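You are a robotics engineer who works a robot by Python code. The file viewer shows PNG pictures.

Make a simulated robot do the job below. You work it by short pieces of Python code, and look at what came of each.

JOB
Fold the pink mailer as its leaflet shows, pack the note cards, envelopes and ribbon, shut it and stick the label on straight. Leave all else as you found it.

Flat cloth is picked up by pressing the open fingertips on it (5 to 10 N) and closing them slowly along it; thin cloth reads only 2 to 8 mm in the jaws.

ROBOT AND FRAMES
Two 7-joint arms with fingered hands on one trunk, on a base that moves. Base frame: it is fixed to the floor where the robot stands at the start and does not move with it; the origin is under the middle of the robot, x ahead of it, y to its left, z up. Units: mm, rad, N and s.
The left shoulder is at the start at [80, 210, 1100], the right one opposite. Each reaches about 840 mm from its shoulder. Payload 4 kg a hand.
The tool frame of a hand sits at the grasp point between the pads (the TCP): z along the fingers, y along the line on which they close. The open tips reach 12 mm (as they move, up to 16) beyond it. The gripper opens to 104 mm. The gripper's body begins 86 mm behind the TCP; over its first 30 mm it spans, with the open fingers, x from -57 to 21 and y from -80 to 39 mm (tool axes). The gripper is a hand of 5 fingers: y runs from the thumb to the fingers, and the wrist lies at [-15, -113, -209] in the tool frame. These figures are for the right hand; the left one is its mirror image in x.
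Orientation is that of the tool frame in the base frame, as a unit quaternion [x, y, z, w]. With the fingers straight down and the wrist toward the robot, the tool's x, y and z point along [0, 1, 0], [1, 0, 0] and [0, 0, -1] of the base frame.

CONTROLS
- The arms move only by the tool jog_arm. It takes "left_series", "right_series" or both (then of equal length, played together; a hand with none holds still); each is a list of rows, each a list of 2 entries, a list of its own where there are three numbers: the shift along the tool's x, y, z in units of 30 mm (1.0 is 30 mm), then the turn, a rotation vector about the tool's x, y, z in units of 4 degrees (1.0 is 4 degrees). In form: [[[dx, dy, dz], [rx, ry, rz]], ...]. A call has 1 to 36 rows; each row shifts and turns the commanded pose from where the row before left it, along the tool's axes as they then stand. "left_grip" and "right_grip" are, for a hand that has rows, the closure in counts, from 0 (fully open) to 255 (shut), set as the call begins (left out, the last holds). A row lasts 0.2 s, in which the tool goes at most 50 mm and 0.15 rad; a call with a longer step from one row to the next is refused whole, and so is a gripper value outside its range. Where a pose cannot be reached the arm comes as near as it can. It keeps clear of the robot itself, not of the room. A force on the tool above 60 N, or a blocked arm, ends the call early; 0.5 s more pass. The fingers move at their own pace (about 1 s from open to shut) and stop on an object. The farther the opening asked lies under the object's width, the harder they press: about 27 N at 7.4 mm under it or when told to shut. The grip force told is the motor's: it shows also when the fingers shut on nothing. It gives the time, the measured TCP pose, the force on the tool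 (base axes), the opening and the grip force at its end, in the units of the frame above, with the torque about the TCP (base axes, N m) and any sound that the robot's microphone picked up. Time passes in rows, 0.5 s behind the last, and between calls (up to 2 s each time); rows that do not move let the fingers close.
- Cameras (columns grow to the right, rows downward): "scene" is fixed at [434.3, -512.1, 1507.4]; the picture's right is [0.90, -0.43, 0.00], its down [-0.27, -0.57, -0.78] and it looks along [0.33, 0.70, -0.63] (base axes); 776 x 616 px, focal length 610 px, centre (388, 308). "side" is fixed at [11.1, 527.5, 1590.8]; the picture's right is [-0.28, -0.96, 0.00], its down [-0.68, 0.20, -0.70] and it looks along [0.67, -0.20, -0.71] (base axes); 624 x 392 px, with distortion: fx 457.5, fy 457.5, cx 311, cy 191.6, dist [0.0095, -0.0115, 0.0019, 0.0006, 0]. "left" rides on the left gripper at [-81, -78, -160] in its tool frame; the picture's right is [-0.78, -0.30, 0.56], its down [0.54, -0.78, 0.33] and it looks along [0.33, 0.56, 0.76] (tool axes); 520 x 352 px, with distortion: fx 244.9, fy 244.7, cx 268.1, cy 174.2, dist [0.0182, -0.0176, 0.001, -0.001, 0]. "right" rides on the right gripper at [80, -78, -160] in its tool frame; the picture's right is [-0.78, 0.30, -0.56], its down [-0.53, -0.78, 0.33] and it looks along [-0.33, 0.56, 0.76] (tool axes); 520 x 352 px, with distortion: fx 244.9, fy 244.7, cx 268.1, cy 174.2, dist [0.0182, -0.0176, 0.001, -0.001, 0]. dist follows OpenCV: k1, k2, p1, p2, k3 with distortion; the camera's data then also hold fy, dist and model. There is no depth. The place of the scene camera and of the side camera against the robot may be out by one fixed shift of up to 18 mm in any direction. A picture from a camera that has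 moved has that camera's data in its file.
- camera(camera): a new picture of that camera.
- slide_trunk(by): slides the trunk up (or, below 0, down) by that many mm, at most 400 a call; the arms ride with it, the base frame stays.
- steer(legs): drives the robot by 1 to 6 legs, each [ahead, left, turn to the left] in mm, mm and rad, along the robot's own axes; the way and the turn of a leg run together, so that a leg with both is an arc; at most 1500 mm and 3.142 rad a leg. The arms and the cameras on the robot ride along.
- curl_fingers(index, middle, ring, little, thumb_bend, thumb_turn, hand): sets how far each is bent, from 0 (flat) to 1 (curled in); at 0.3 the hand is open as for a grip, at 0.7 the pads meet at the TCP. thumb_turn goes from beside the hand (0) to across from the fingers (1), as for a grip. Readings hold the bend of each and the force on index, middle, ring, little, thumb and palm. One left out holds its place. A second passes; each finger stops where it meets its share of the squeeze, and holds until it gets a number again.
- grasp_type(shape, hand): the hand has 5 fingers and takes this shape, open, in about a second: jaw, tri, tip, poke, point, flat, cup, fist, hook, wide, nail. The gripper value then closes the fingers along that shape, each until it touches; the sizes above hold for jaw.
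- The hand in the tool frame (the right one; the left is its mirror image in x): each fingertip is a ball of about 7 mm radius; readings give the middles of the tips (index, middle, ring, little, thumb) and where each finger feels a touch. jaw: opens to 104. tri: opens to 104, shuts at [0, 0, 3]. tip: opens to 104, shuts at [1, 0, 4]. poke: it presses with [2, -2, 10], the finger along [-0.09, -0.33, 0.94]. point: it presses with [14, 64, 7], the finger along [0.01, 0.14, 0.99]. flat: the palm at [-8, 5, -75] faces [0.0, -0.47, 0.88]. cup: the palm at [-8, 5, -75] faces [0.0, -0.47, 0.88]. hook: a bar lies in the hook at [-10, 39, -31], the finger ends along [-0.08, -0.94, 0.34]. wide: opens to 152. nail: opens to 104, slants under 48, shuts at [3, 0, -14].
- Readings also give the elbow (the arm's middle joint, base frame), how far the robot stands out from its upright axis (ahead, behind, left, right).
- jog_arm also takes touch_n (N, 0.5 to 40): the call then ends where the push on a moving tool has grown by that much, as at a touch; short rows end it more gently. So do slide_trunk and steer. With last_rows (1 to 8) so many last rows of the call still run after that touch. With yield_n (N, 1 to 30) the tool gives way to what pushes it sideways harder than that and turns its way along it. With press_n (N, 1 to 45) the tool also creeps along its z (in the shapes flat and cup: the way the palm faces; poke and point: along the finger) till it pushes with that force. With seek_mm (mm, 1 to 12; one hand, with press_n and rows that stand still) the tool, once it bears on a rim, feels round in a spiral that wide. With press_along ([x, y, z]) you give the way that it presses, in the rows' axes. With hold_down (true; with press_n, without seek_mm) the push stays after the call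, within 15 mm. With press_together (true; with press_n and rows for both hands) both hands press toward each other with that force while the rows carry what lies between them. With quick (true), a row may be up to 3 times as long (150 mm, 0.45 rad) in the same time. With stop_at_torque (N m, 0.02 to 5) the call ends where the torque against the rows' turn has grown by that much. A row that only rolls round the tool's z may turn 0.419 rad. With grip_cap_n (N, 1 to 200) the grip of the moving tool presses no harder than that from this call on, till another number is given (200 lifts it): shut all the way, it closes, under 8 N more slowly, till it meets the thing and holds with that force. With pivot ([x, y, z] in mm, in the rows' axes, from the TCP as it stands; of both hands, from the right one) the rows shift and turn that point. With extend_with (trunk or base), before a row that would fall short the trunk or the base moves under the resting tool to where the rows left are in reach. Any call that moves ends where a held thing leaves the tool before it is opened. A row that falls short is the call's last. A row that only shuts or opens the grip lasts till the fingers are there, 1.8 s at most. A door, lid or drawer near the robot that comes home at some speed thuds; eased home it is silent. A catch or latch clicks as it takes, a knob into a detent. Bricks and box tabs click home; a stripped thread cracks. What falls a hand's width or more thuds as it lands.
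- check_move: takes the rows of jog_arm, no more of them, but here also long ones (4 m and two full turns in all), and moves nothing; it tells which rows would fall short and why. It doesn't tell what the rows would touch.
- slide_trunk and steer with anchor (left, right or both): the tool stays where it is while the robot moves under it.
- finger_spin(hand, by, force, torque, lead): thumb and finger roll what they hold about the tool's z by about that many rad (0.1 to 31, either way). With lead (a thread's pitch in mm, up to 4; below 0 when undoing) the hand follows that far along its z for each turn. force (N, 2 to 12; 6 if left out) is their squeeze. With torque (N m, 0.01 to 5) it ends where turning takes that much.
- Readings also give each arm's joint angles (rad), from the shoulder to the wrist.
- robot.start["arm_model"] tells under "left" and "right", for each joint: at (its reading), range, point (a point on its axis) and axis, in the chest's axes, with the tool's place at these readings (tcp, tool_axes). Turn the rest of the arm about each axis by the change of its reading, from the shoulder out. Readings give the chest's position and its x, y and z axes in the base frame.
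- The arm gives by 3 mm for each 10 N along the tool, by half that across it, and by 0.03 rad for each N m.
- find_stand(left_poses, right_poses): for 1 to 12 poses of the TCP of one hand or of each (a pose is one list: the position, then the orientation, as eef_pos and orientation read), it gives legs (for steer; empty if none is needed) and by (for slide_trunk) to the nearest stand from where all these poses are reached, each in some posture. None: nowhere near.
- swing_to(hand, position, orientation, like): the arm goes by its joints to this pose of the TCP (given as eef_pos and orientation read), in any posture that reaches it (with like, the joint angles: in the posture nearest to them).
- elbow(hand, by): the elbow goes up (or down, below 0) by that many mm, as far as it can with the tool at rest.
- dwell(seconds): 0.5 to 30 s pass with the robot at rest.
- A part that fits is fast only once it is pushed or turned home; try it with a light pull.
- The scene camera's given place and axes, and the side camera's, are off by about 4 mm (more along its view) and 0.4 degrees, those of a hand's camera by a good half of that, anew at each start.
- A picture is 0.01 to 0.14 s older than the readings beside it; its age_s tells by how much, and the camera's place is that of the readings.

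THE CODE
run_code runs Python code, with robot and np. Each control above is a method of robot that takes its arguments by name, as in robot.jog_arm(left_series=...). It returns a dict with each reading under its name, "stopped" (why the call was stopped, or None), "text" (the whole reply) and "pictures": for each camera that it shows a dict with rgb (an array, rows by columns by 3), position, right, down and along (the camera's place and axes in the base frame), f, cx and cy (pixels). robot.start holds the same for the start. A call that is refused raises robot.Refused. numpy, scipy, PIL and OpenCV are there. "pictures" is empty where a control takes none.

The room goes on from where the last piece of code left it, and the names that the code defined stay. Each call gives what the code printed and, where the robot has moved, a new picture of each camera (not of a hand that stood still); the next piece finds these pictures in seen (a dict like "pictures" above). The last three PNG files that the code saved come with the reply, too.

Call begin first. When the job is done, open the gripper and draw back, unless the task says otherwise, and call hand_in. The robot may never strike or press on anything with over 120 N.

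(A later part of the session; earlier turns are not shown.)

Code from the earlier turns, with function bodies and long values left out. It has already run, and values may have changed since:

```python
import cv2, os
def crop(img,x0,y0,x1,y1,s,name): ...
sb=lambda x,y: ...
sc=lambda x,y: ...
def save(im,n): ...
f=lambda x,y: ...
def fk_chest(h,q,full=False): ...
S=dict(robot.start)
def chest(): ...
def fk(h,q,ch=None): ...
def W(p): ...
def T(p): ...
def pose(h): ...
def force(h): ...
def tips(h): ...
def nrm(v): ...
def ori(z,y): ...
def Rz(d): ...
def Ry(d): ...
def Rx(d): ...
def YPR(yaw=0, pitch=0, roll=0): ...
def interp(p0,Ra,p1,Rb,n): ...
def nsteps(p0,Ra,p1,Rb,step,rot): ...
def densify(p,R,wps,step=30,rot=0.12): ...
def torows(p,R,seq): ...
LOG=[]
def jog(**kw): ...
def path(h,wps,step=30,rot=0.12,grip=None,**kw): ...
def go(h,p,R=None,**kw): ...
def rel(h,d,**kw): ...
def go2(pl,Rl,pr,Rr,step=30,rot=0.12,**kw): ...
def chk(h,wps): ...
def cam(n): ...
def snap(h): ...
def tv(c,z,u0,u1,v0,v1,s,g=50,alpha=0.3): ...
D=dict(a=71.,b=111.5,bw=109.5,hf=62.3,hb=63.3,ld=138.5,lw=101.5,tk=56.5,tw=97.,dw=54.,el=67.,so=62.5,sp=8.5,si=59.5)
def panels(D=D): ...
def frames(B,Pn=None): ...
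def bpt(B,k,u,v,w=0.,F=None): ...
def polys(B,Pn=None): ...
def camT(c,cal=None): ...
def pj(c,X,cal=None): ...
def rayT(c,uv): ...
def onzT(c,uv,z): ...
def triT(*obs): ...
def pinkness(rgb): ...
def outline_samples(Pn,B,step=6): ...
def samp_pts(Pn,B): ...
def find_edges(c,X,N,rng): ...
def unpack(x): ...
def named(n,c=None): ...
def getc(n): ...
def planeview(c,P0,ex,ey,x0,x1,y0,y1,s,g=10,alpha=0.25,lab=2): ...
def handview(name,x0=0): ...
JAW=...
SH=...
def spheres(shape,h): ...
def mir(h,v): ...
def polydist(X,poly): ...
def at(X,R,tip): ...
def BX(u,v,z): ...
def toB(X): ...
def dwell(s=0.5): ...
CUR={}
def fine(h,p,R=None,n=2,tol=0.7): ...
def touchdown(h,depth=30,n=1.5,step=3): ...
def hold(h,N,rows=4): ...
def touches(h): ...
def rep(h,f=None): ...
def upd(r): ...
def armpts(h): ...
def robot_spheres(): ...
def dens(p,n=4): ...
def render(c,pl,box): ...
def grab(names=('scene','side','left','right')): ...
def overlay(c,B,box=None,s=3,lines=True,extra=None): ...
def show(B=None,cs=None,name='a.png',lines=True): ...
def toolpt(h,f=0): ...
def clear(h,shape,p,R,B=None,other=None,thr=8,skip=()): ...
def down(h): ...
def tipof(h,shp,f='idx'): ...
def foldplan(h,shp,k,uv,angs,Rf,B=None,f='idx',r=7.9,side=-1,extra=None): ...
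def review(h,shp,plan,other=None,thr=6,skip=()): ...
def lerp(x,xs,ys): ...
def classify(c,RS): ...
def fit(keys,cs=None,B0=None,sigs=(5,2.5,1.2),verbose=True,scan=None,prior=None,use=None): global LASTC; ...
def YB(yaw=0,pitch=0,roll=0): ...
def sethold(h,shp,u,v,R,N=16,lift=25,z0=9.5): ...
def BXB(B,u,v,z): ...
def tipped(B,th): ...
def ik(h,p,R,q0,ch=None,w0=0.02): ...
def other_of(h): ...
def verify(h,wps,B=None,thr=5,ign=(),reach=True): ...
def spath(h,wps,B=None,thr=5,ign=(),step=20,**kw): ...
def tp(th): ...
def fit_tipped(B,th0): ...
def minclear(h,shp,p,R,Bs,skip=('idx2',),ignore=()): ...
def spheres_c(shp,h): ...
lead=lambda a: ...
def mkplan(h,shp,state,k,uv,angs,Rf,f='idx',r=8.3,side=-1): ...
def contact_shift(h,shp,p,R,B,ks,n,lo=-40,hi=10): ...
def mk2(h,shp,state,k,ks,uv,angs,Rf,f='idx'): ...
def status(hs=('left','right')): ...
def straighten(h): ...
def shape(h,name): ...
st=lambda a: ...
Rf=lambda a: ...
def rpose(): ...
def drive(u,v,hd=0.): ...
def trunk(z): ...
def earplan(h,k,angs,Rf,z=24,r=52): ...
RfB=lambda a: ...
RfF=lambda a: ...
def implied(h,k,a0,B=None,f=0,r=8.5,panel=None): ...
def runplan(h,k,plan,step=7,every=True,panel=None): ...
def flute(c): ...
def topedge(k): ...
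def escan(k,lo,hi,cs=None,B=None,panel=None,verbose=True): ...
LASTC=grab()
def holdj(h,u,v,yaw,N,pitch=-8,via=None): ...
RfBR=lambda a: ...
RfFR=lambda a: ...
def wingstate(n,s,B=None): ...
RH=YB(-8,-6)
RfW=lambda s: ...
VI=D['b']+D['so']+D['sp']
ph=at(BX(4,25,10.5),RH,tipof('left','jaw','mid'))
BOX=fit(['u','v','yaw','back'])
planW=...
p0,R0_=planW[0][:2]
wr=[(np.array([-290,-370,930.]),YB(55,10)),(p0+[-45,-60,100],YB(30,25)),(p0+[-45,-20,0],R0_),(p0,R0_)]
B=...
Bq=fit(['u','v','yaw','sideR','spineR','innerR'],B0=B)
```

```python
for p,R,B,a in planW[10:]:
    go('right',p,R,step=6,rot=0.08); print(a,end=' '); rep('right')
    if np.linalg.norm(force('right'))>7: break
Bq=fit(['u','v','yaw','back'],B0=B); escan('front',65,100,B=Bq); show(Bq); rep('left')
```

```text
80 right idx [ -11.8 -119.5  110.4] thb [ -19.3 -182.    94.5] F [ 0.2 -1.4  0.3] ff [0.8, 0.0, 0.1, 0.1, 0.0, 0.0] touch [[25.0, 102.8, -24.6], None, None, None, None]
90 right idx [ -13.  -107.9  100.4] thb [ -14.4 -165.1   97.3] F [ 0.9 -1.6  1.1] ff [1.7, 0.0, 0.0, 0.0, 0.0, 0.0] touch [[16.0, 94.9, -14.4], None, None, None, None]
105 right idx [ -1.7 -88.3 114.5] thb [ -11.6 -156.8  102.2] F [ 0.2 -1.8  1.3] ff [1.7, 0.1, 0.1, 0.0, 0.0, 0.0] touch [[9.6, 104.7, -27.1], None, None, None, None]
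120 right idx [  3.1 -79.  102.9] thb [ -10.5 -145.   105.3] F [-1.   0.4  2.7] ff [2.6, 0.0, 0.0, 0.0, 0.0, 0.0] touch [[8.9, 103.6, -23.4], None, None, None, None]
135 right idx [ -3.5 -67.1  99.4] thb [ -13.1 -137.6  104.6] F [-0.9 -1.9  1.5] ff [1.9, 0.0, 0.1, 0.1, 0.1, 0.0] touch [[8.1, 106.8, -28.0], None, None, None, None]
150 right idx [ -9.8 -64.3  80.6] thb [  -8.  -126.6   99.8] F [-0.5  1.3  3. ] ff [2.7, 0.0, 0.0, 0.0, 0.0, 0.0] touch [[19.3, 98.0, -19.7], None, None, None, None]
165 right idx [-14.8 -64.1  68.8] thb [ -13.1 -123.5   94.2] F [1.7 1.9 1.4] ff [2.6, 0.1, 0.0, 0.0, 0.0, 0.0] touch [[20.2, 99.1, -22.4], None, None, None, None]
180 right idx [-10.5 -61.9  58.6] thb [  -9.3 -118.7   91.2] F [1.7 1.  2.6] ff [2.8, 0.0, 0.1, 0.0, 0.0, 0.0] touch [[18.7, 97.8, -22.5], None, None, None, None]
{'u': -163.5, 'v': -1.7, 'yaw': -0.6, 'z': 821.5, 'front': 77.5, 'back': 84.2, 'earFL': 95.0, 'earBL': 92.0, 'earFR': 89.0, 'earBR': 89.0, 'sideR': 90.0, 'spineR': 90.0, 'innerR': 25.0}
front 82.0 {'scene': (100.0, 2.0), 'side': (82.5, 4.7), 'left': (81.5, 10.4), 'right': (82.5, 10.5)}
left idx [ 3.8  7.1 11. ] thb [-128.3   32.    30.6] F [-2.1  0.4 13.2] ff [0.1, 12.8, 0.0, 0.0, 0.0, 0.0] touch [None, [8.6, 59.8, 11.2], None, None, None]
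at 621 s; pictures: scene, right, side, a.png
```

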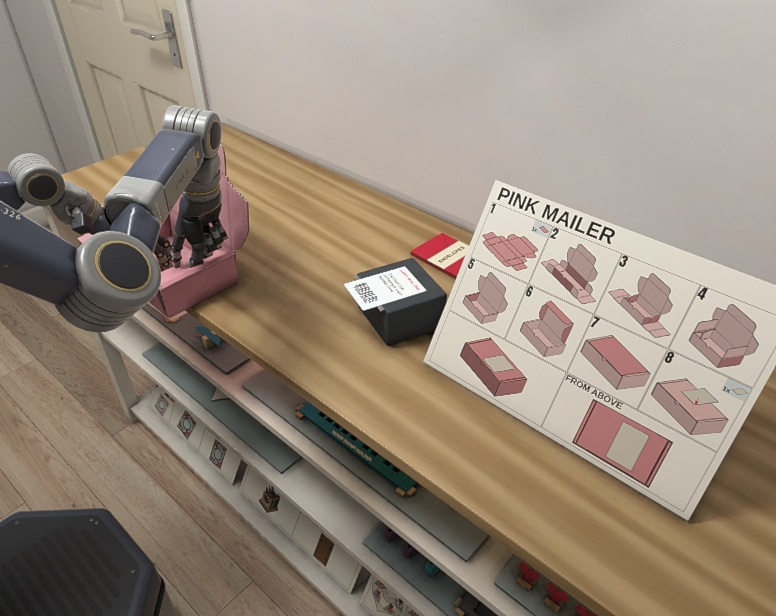

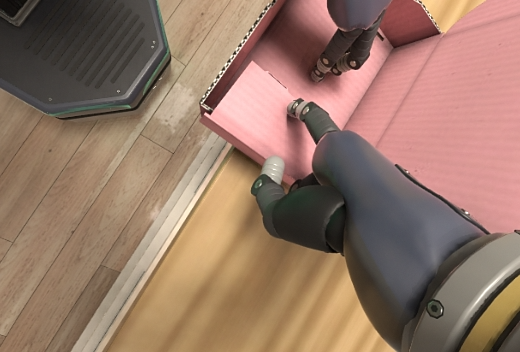

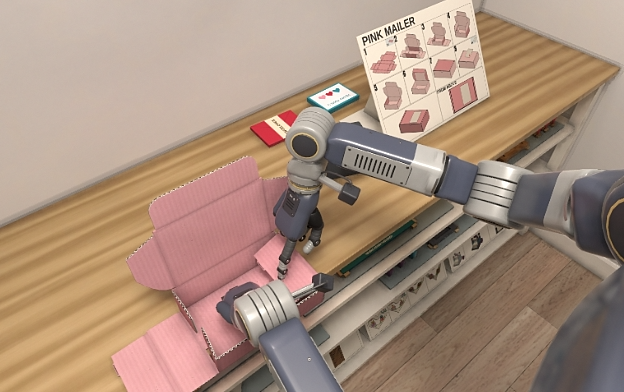

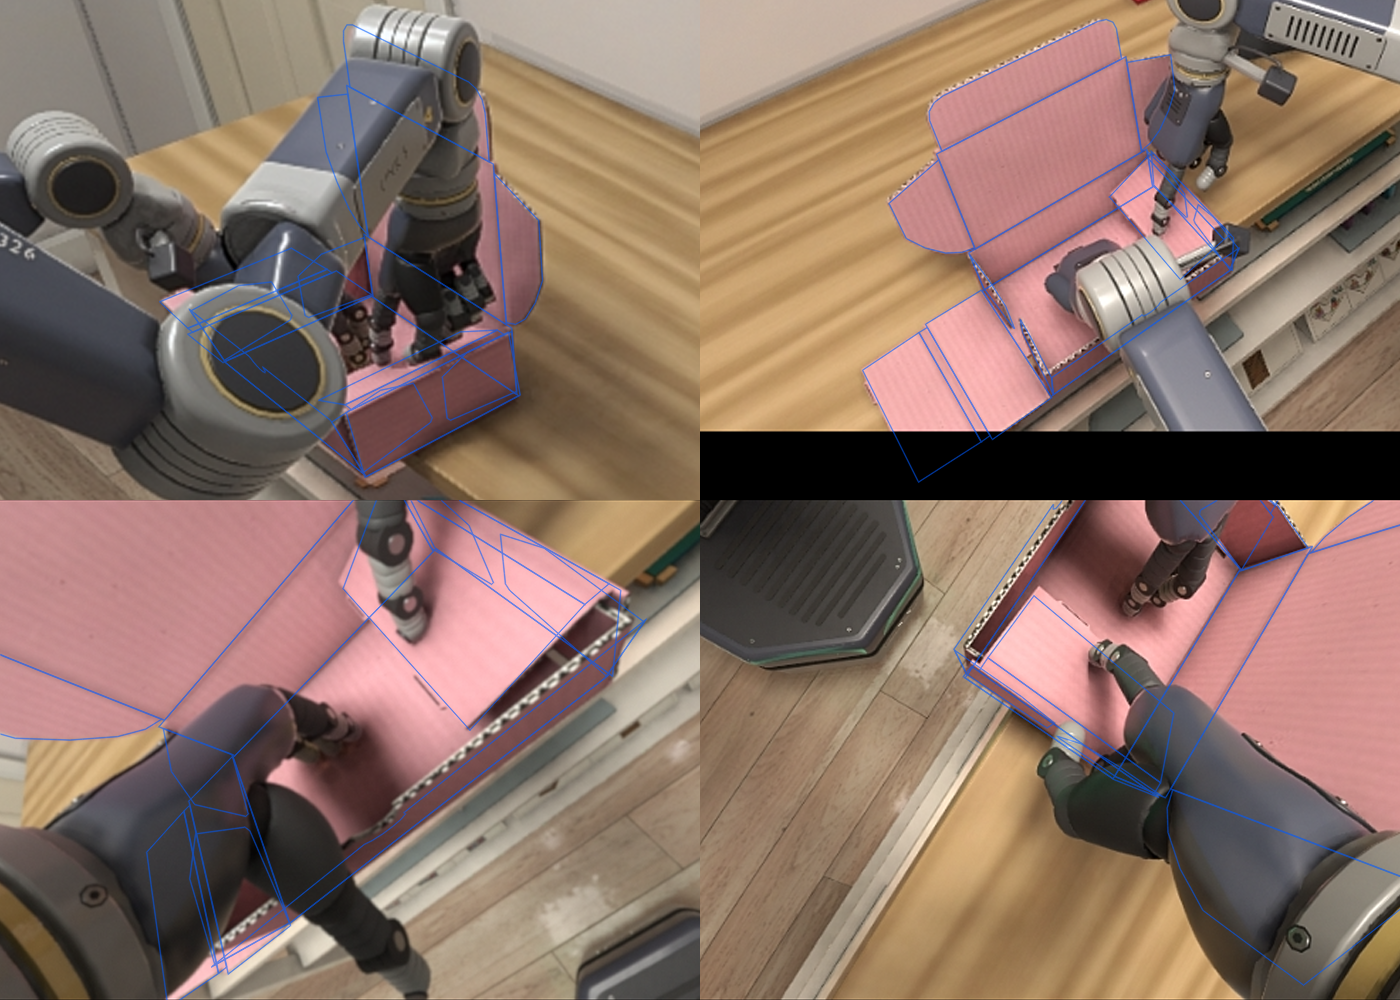

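```python
BOX.update(u=Bq['u'],v=Bq['v'],yaw=Bq['yaw'],back=Bq['back'],front=82.)
def vstate(n,phi,B=None): return dict(B or BOX,**{'side'+n:90.,'spine'+n:90.,'inner'+n:phi})
RfV=lambda f: YB(90,lerp(f,[25,60,90],[-31,-45,-53]))
planV=mkplan('right','long',lambda f:vstate('R',f),'innerR',lambda f:(-5,-(VI+lerp(f,[25,90],[40,34]))),[35,45,55,65,75,83,90,96],RfV,r=8.8)
review('right','long',planV,other_of('right'),skip=('idx2',))
print(chk('right',[q[:2] for q in planV])); status()
```

```text
35 [-158. -162.  904.] {}
45 [-158. -163.  905.] {}
55 [-158. -165.  907.] {}
65 [-158. -167.  908.] {}
75 [-158. -170.  909.] {'innerR': ('idx1', 5.9)}
83 [-158. -173.  911.] {'innerR': ('idx1', 4.3)}
90 [-158. -175.  913.] {'spineR': ('idx1', 3.2), 'innerR': ('idx1', 2.9)}
96 [-158. -179.  912.] {'spineR': ('idx1', -0.5), 'innerR': ('idx1', -0.5)}
every row is in reach
right fingertips at the last pose, as now bent (base frame): [[496.0, 396.0, 849.0], [537.0, 371.0, 951.0], [550.0, 380.0, 957.0], [560.0, 387.0, 959.0], [512.0, 360.0, 902.0]]
left p [-217.3   21.8  838.5] z [-0.07  0.02 -1.  ] y [ 0.98 -0.16 -0.07] F [-2.1  0.4 13.2] ff [0.1, 12.8, 0.0, 0.0, 0.0, 0.0] w 121.0 q [ 1.56 -0.42 -1.72  1.6  -0.41 -1.09 -0.02] elbow [-607.   84. 1009.]
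right p [-160.4 -159.5  903.3] z [-0.   -0.5  -0.87] y [ 0.02  0.87 -0.5 ] F [1.7 1.  2.6] ff [2.8, 0.0, 0.1, 0.0, 0.0, 0.0] w 51.1 q [ 0.43  0.89 -1.09  1.23  0.87 -1.62 -0.97] elbow [-388. -325. 1088.]
t 621.3 stopped None
at 621 s; pictures: scene, side
```

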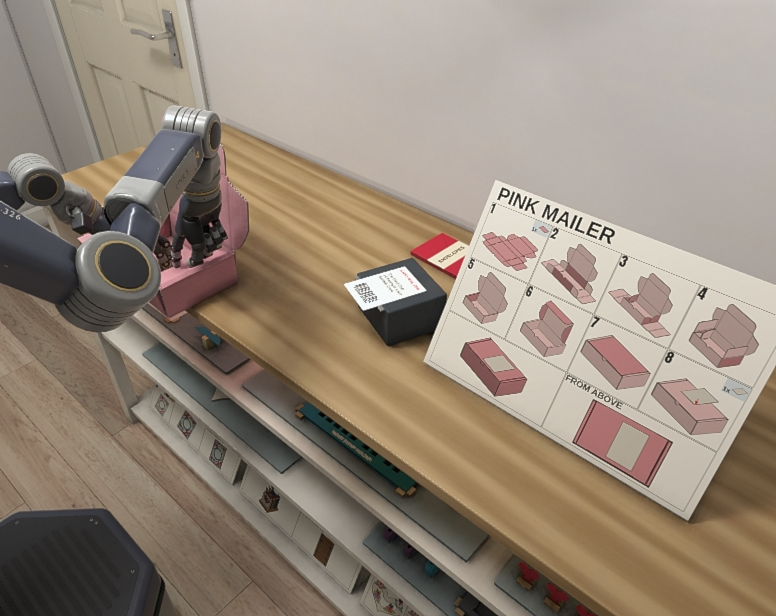

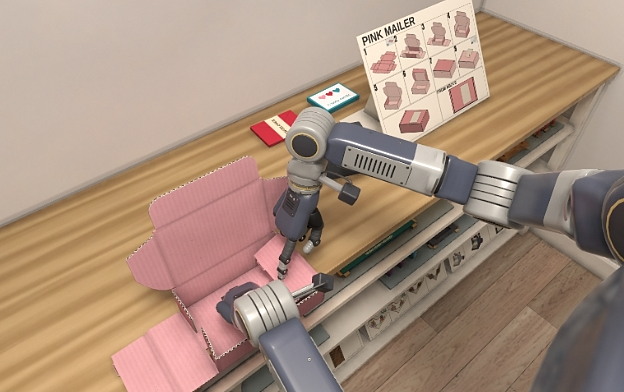

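```python
RfV=lambda f: YB(90,lerp(f,[25,60,85],[-31,-47,-60]))
planV=mkplan('right','long',lambda f:vstate('R',f),'innerR',lambda f:(-5,-(VI+lerp(f,[25,90],[41,38]))),[35,45,55,65,73,80,86,91],RfV,r=8.8)
t=chk('right',[q[:2] for q in planV]); print(t); assert t.startswith('every')
for p,R,B,a in planV[:6]:
    go('right',p,R,step=5,rot=0.08); print(a,end=' '); rep('right')
    if np.linalg.norm(force('right'))>8: break
cs=grab(); show(B,cs); rep('left')
```

```text
every row is in reach
right fingertips at the last pose, as now bent (base frame): [[495.0, 398.0, 846.0], [532.0, 386.0, 951.0], [544.0, 395.0, 957.0], [554.0, 403.0, 958.0], [508.0, 369.0, 903.0]]
35 right idx [ -1.3 -61.5  49.2] thb [ -12.8 -119.4   87.6] F [1.2 0.8 1.9] ff [1.7, 0.1, 0.0, 0.0, 0.1, 0.0] touch [[6.6, 100.8, -24.2], None, None, None, None]
45 right idx [  2.7 -72.6  41.9] thb [ -11.3 -116.6   86.8] F [-1.9  1.   2. ] ff [2.4, 0.1, 0.1, 0.0, 0.0, 0.0] touch [[3.4, 92.8, -16.7], None, None, None, None]
55 right idx [ -3.8 -70.8  35.8] thb [ -10.7 -118.    83.3] F [-0.4  1.   1.5] ff [1.8, 0.0, 0.1, 0.0, 0.0, 0.0] touch [[11.3, 96.4, -21.1], None, None, None, None]
65 right idx [ -5.9 -81.3  32.8] thb [ -12.1 -120.6   85.3] F [-1.4  1.6  0.7] ff [2.3, 0.0, 0.0, 0.1, 0.1, 0.0] touch [[12.8, 94.5, -19.0], None, None, None, None]
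73 right idx [-11.1 -78.1  29.3] thb [  -9.6 -120.9   82.7] F [ 0.1  1.9 -0.4] ff [2.2, 0.1, 0.1, 0.0, 0.0, 0.0] touch [[20.2, 99.2, -25.1], None, None, None, None]
80 right idx [ -1.4 -88.7  28.6] thb [  -8.7 -119.1   84.6] F [3.  4.1 2.1] ff [4.8, 0.0, 0.1, 0.0, 0.0, 0.0] touch [[11.2, 93.0, -18.1], None, None, None, None]
left idx [ 1.2  8.9 10.9] thb [-130.6   35.4   30.7] F [-2.8 -0.5 13.4] ff [0.0, 13.3, 0.0, 0.1, 0.0, 0.0] touch [None, [8.9, 60.4, 10.8], None, None, None]
at 628 s; pictures: scene, right, side, a.png
```

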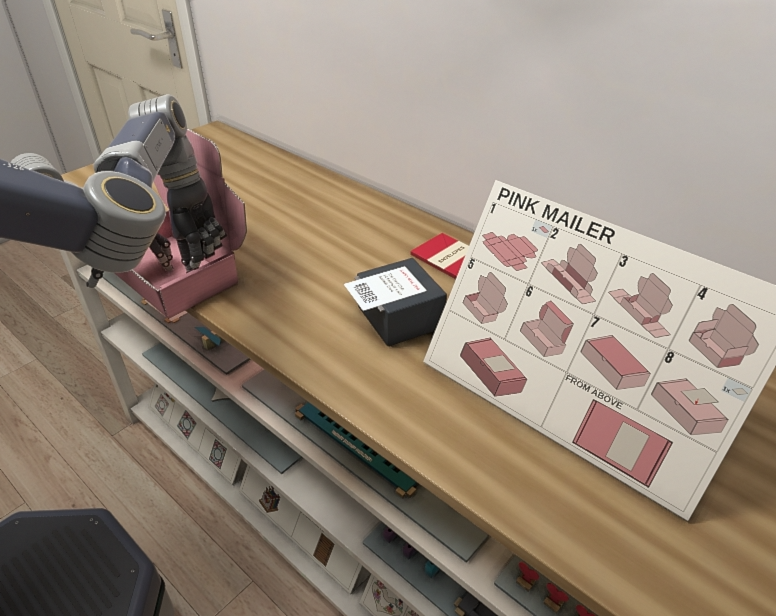

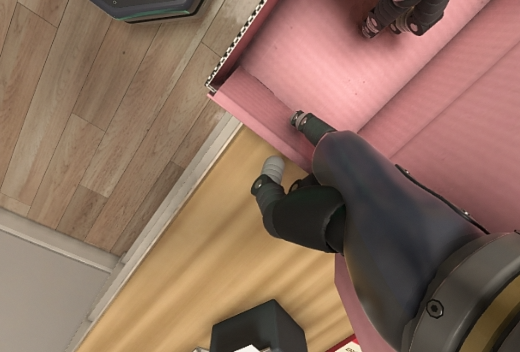

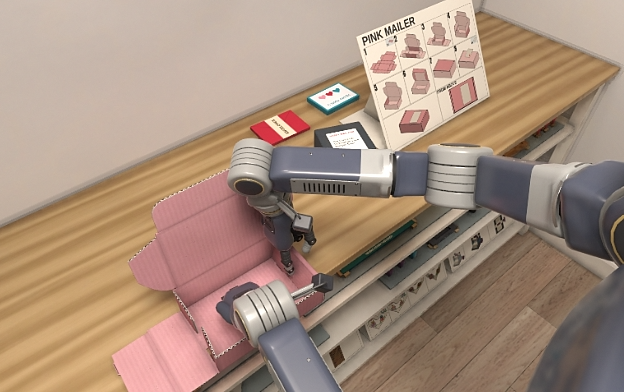

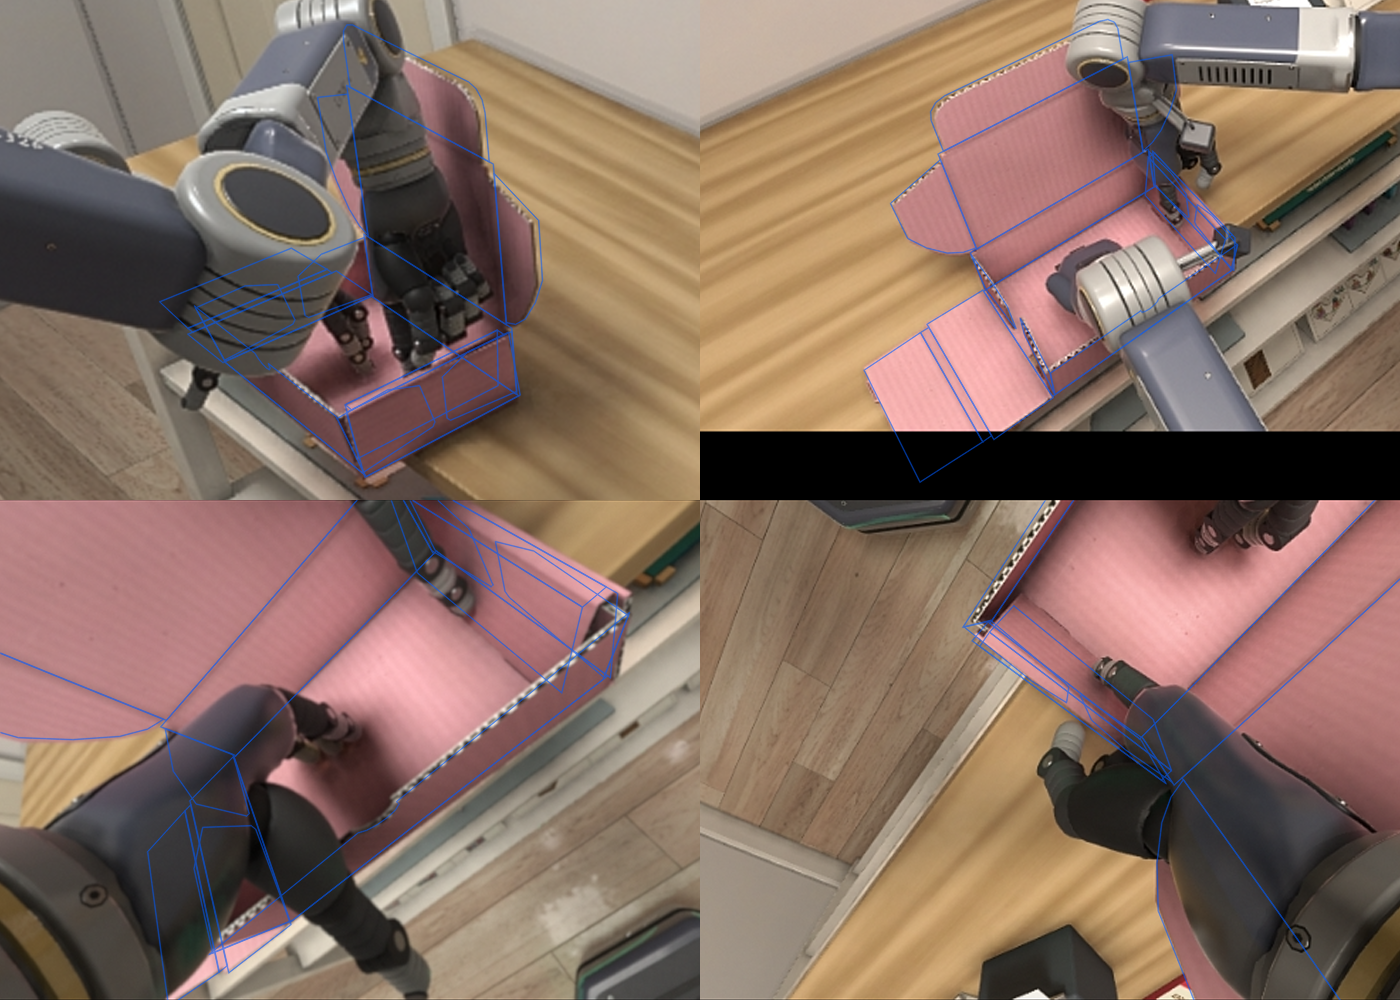

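```python
for p,R,B,a in planV[6:]:
    go('right',p,R,step=3,rot=0.08); print(a,end=' '); rep('right')
    if np.linalg.norm(force('right'))>10: break
print(LOG[-1].split('\n')[-4:])
cs=grab(); show(B,cs); rep('left')
```

```text
86 right idx [ -1.1 -83.   25. ] thb [ -14.1 -125.6   85.1] F [-0.8  1.8  0.9] ff [1.8, 0.0, 0.0, 0.0, 0.0, 0.0] touch [[4.9, 102.9, -30.3], None, None, None, None]
91 right idx [ -9.2 -91.2  28.3] thb [ -11.4 -123.4   85.7] F [ 0.8  7.4 -2.4] ff [6.1, 0.0, 0.0, 0.0, 0.0, 0.0] touch [[17.0, 96.7, -21.8], None, None, None, None]
['robot x, y, heading: [10.7, 298.0, 0.393]', 'stands out: [575.0, 270.0, 281.0, 339.0]', 'chest position: [10.3, 298.1, 1285.2]', 'chest axes: [[0.9252, 0.3796, -0.0012], [-0.3796, 0.9252, -0.0001], [0.0011, 0.0005, 1.0]]']
left idx [ 1.3  7.3 10.2] thb [-130.4   34.1   30.5] F [-1.4 -1.7 13.2] ff [0.0, 12.6, 0.1, 0.0, 0.1, 0.0] touch [None, [10.7, 59.8, 11.2], None, None, None]
at 630 s; pictures: scene, right, side, a.png
```

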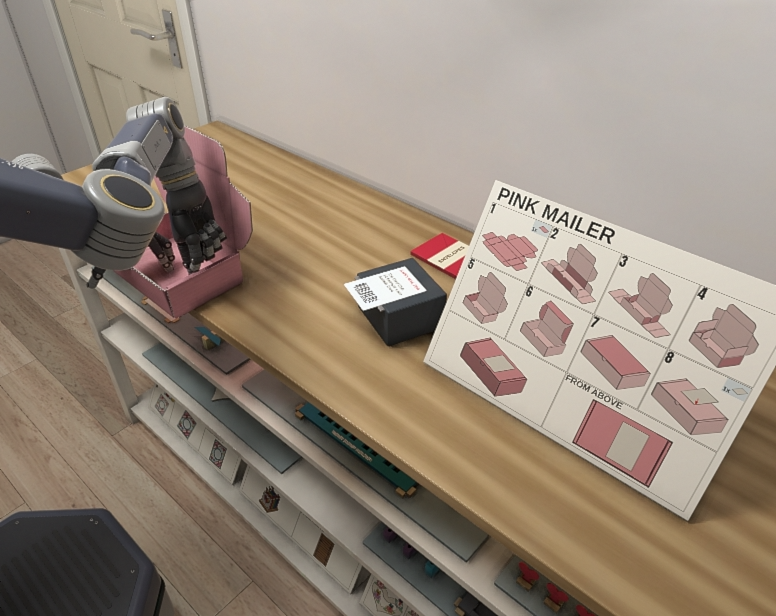

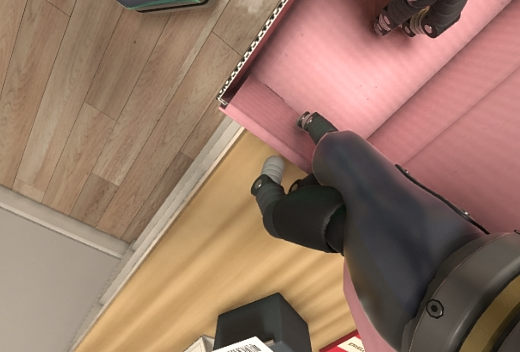

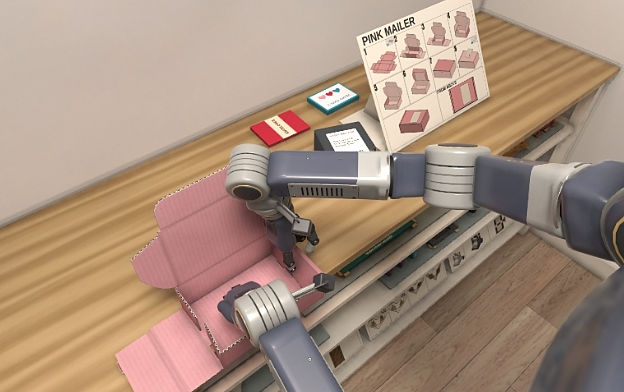

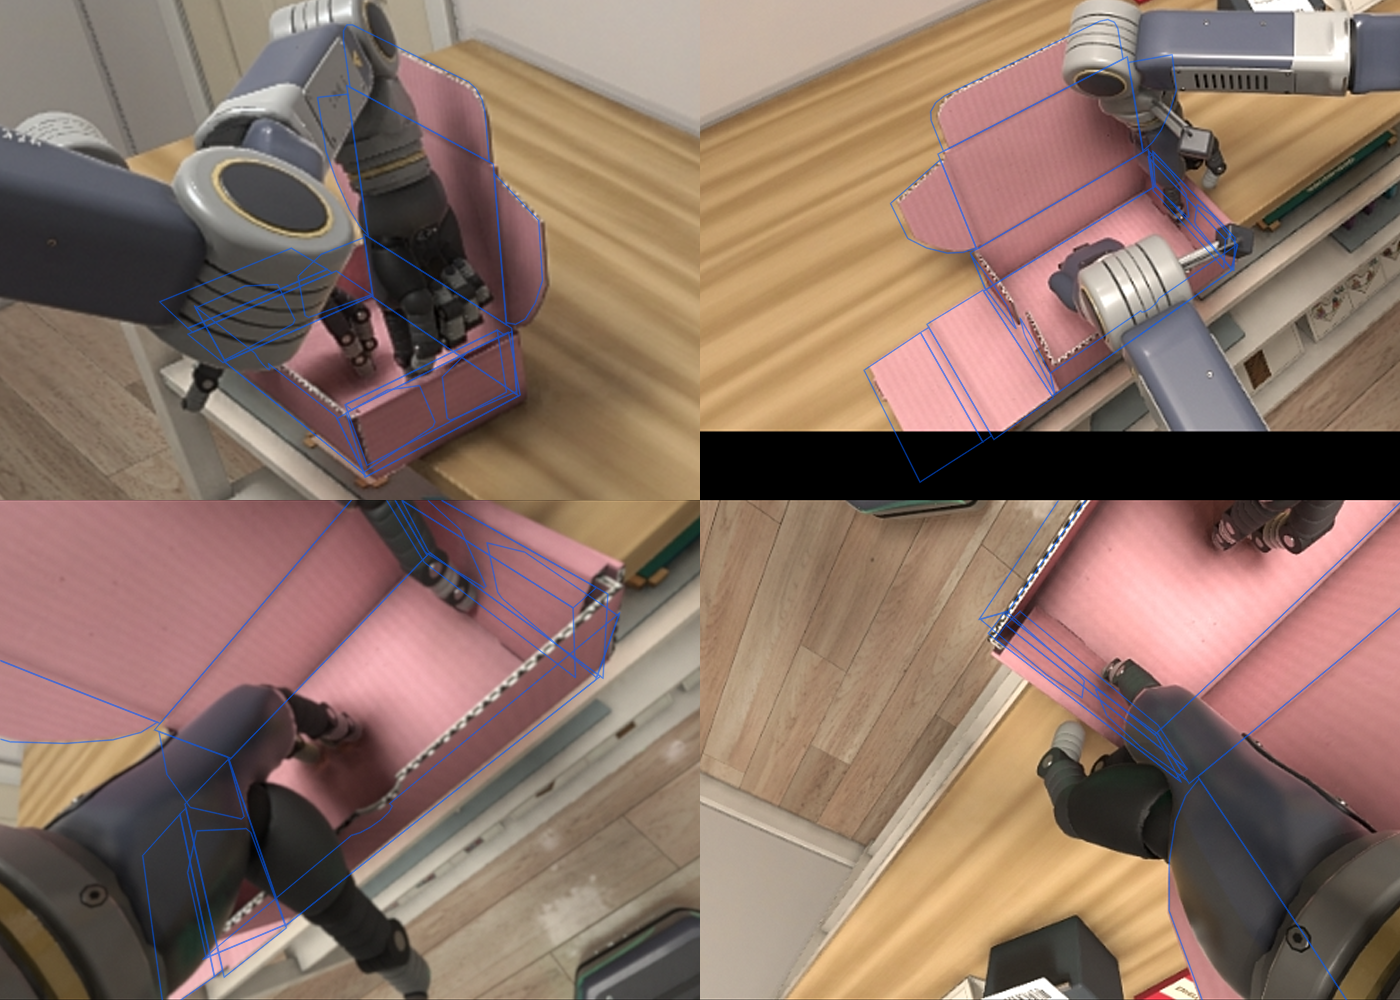

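```python
hold('left',24,rows=6); rep('left')
BOX=fit(['u','v','yaw','back'],B0=vstate('R',78)); BOX['front']=escan('front',70,100)
c=LASTC[2]; crop(c['rgb'],300,10,480,170,6,'b.png')
rel('right',[0,0,-4],step=3); rep('right')
for i in range(5):
    rel('right',[0,-2.5,0],step=2.5); rep('right'); rep('left')
    if force('right')[1]>12 or 'lick' in LOG[-1]: break
Bq=fit(['u','v','yaw','back']); show(Bq)
crop(LASTC[2]['rgb'],300,10,480,170,6,'c.png')
```

```text
left idx [2.7 5.6 9.3] thb [-129.4   33.3   24.9] F [-3.9 -2.5 24.3] ff [0.4, 23.7, 0.1, 0.0, 0.0, 0.0] touch [[-5.3, 58.0, 10.0], [11.1, 61.8, 8.5], None, None, None]
{'u': -160.0, 'v': -8.6, 'yaw': 1.1, 'z': 821.5, 'front': 82.0, 'back': 86.4, 'earFL': 95.0, 'earBL': 92.0, 'earFR': 89.0, 'earBR': 89.0, 'sideR': 90.0, 'spineR': 90.0, 'innerR': 78.0}
front 85.0 {'scene': (85.0, 6.4), 'side': (86.0, 4.3), 'left': (83.5, 10.2), 'right': (86.5, 8.9)}
right idx [ -3.7 -80.8  21.5] thb [ -19.6 -121.7   80.6] F [-0.   0.4  0.6] ff [0.8, 0.0, 0.0, 0.0, 0.1, 0.0] touch [[3.6, 101.2, -28.3], None, None, None, None]
right idx [-12.  -89.8  24.2] thb [ -21.5 -119.1   81.1] F [-2.9  7.1  0.4] ff [5.9, 0.1, 0.1, 0.0, 0.0, 0.0] touch [[8.9, 94.1, -18.7], None, None, None, None]
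left idx [-0.1 11.3  9.1] thb [-131.6   44.    24.8] F [-1.4 -3.5 21.7] ff [0.4, 21.1, 0.1, 0.0, 0.0, 0.0] touch [[-5.5, 58.0, 9.6], [10.2, 65.7, 9.0], None, None, None]
right idx [-15.2 -89.6  25.1] thb [ -17.1 -121.2   82.1] F [2.4 2.8 1.6] ff [3.8, 0.0, 0.0, 0.0, 0.0, 0.1] touch [[16.8, 95.2, -19.7], None, None, None, None]
left idx [ 1.7 10.4  8.1] thb [-130.    42.5   23.3] F [-2.9 -3.2 23.3] ff [0.7, 23.2, 0.0, 0.1, 0.0, 0.0] touch [[-6.0, 57.9, 9.2], [11.1, 64.9, 9.1], None, None, None]
right idx [ -5.5 -86.2  22.6] thb [ -20.4 -128.3   80.9] F [-1.4  1.4  0.6] ff [1.5, 0.0, 0.1, 0.0, 0.0, 0.0] touch [[4.1, 102.0, -29.1], None, None, None, None]
left idx [1.4 9.9 7.9] thb [-130.2   42.4   23.5] F [-2.4 -2.7 23.5] ff [0.7, 22.6, 0.0, 0.0, 0.0, 0.1] touch [[-6.2, 58.2, 9.7], [9.8, 64.8, 8.4], None, None, None]
right idx [-13.  -90.4  23.1] thb [ -16.8 -124.1   81.5] F [ 2.9  7.7 -0.1] ff [7.2, 0.0, 0.1, 0.0, 0.1, 0.0] touch [[15.1, 96.6, -22.9], None, None, None, None]
left idx [ 1.6 10.4  8. ] thb [-130.    42.9   23.4] F [-3.  -3.8 23.2] ff [0.6, 23.1, 0.0, 0.1, 0.0, 0.0] touch [[-5.6, 58.3, 9.1], [11.4, 64.5, 9.1], None, None, None]
right idx [-11.5 -92.4  24.2] thb [ -21.  -126.2   82.2] F [-2.1  8.6  1.2] ff [9.4, 0.0, 0.0, 0.0, 0.1, 0.0] touch [[8.8, 98.1, -23.6], None, None, None, None]
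left idx [ 0.1 12.2  8.3] thb [-131.5   44.6   23.7] F [-2.5 -3.3 22.6] ff [0.5, 22.4, 0.0, 0.0, 0.0, 0.0] touch [[-5.8, 58.4, 8.9], [11.3, 65.8, 9.6], None, None, None]
{'u': -155.9, 'v': -10.8, 'yaw': 2.4, 'z': 821.5, 'front': 85.0, 'back': 86.2, 'earFL': 95.0, 'earBL': 92.0, 'earFR': 89.0, 'earBR': 89.0, 'sideR': 90.0, 'spineR': 90.0, 'innerR': 78.0}
at 637 s; pictures: scene, right, left, side, b.png, a.png, c.png
```

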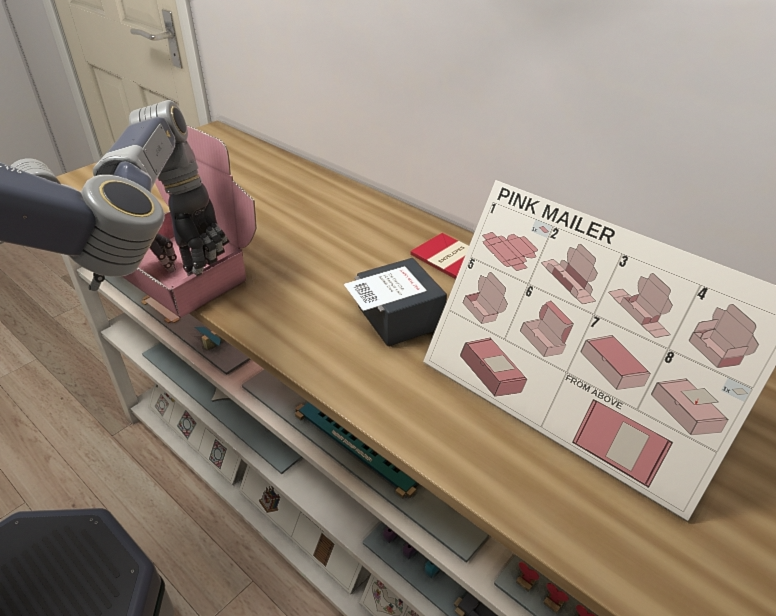

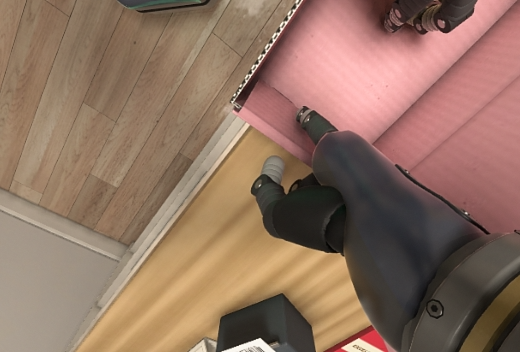

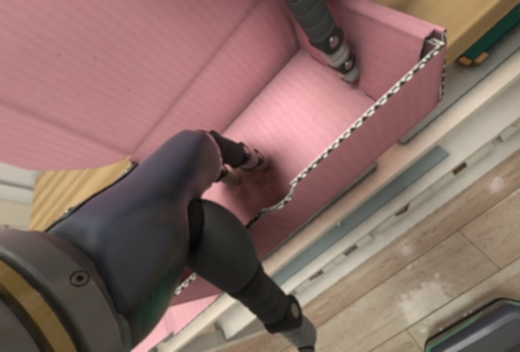

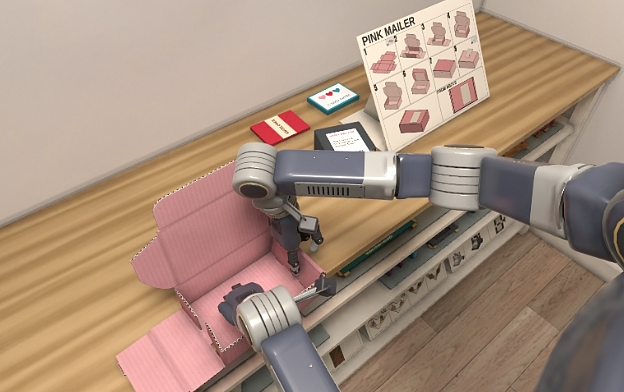

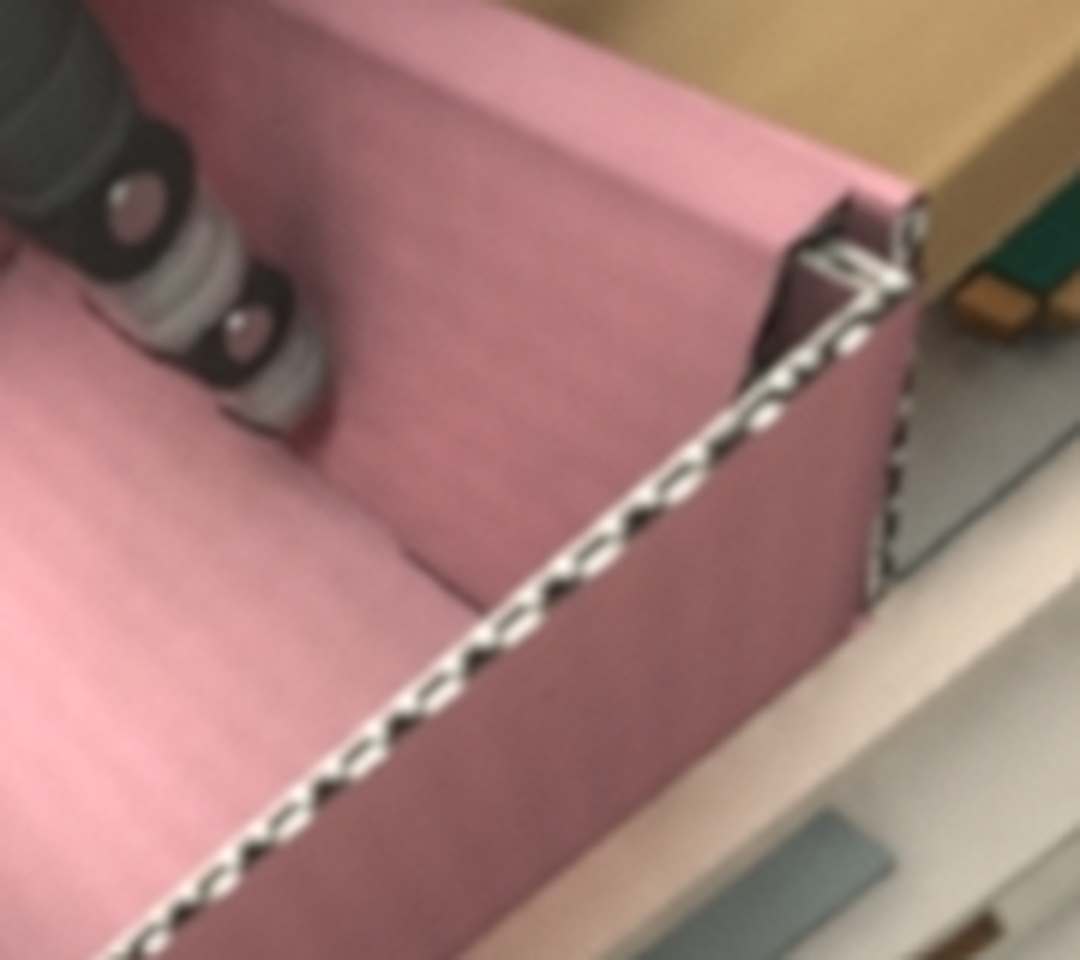

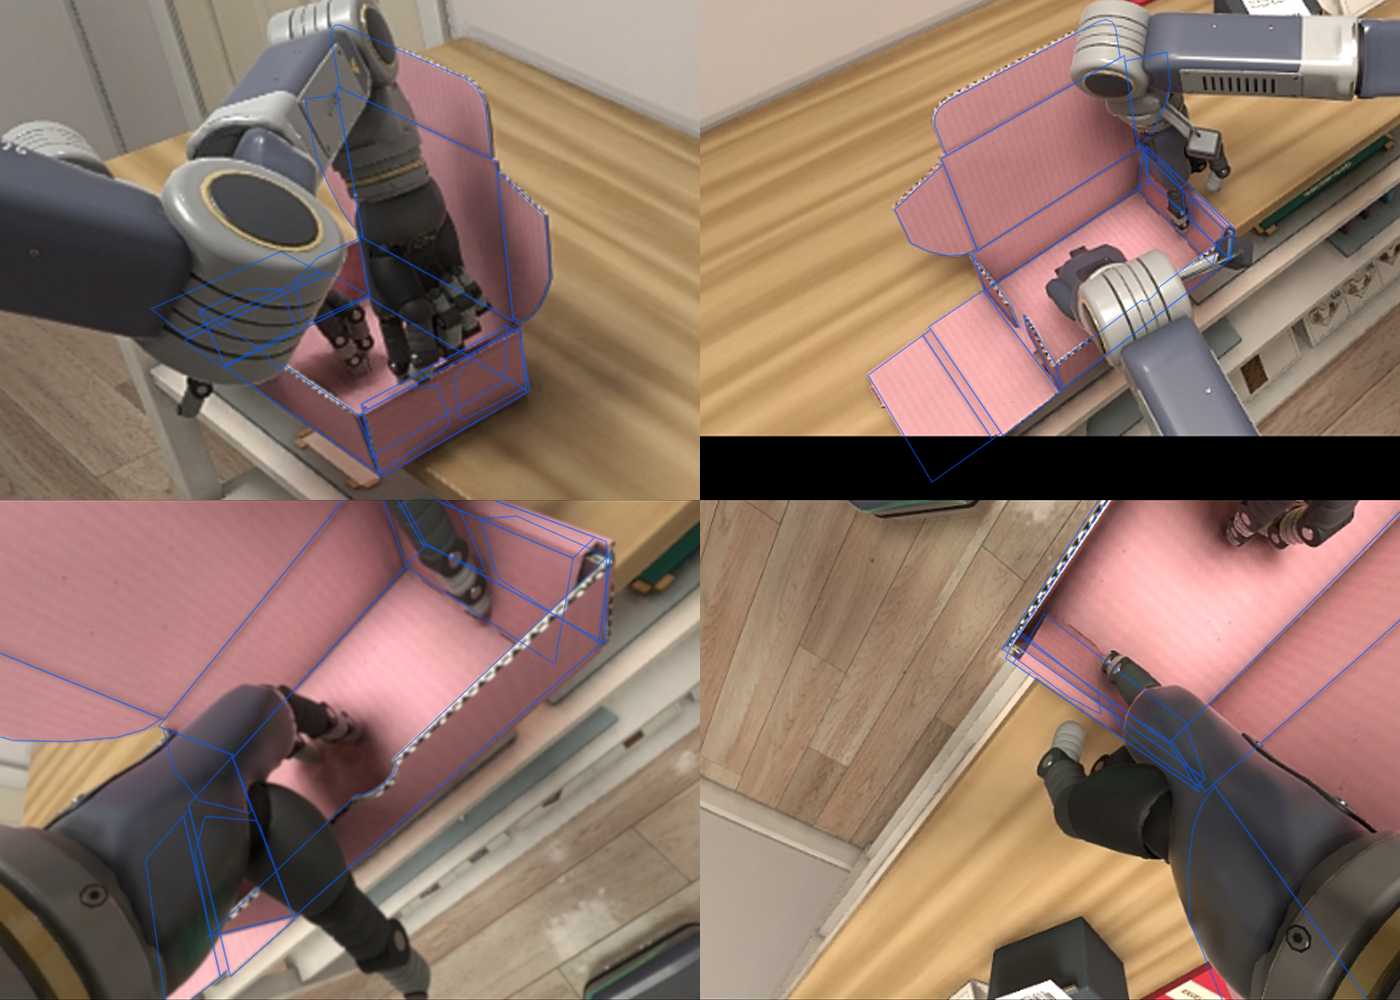

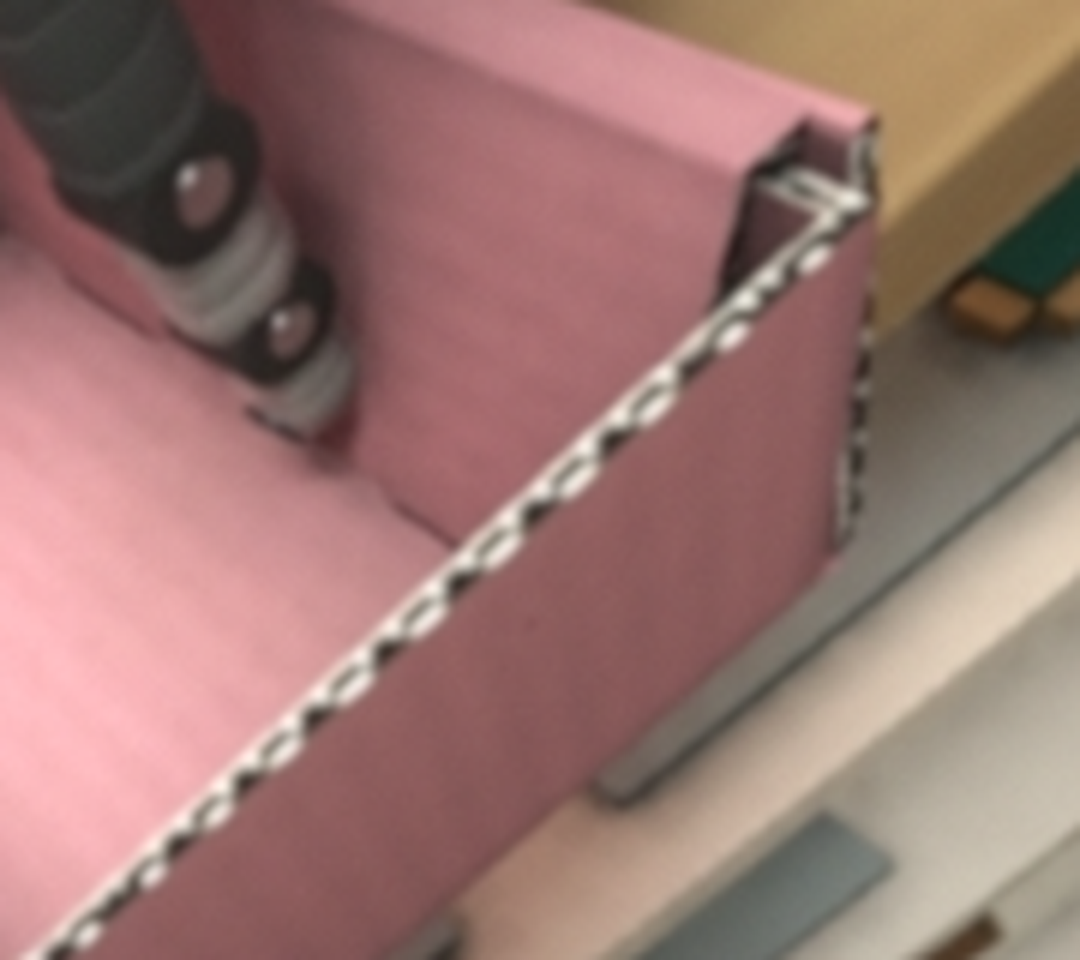

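```python
import inspect, time
status()
print(BOX); print(Bq)
print(D, VI)
```

```text
left p [-215.7   19.6  834. ] z [-0.04  0.01 -1.  ] y [ 0.98 -0.17 -0.04] F [-2.5 -3.3 22.6] ff [0.5, 22.4, 0.0, 0.0, 0.0, 0.0] w 121.5 q [ 1.53 -0.4  -1.71  1.6  -0.39 -1.04 -0.01] elbow [-613.   92. 1008.]
right p [-160.5 -174.9  915.1] z [-0.01 -0.86 -0.51] y [-0.    0.51 -0.86] F [-2.1  8.6  1.2] ff [9.4, 0.0, 0.0, 0.0, 0.1, 0.0] w 53.4 q [ 0.18  1.02 -1.27  1.04  0.68 -1.8  -0.8 ] elbow [-342. -280. 1123.]
t 636.7 stopped None
{'u': -160.0255334771402, 'v': -8.56235425547111, 'yaw': 1.1386893890278402, 'z': 821.5, 'pitch': 0.0, 'roll': 0.0, 'front': 85.0, 'back': 86.36206950635336, 'lid': 0.0, 'tuck': 0.0, 'dustL': 0.0, 'earFL': 95.0, 'earBL': 92.0, 'sideL': 0.0, 'spineL': 0.0, 'innerL': 0.0, 'dustR': 0.0, 'earFR': 89.0, 'earBR': 89.0, 'sideR': 90.0, 'spineR': 90.0, 'innerR': 78}
{'u': -155.93467069788153, 'v': -10.843846497669912, 'yaw': 2.4065561601573586, 'z': 821.5, 'pitch': 0.0, 'roll': 0.0, 'front': 85.0, 'back': 86.18518304446704, 'lid': 0.0, 'tuck': 0.0, 'dustL': 0.0, 'earFL': 95.0, 'earBL': 92.0, 'sideL': 0.0, 'spineL': 0.0, 'innerL': 0.0, 'dustR': 0.0, 'earFR': 89.0, 'earBR': 89.0, 'sideR': 90.0, 'spineR': 90.0, 'innerR': 78}
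{'a': 71.7, 'b': 112.0, 'bw': 109.5, 'hf': 62.5, 'hb': 63.7, 'ld': 138.5, 'lw': 102.5, 'tk': 56.5, 'tw': 97.3, 'dw': 53.3, 'el': 67.5, 'so': 63.0, 'sp': 9.0, 'si': 60.0} 184.0
at 637 s; pictures: none, as the robot has not moved
```

```python
cs=grab(); LASTC=cs
BOX=dict(Bq)
from PIL import Image
ims=[cv2.resize(c['rgb'],(900,int(900*c['rgb'].shape[0]/c['rgb'].shape[1])),interpolation=cv2.INTER_CUBIC) for c in cs]
save(np.vstack([ims[0],ims[1]]),'a.png'); save(np.vstack([ims[2],ims[3]]),'b.png')
show(BOX,cs,'c.png')
```

```text
at 637 s; pictures: a.png, b.png, c.png
```

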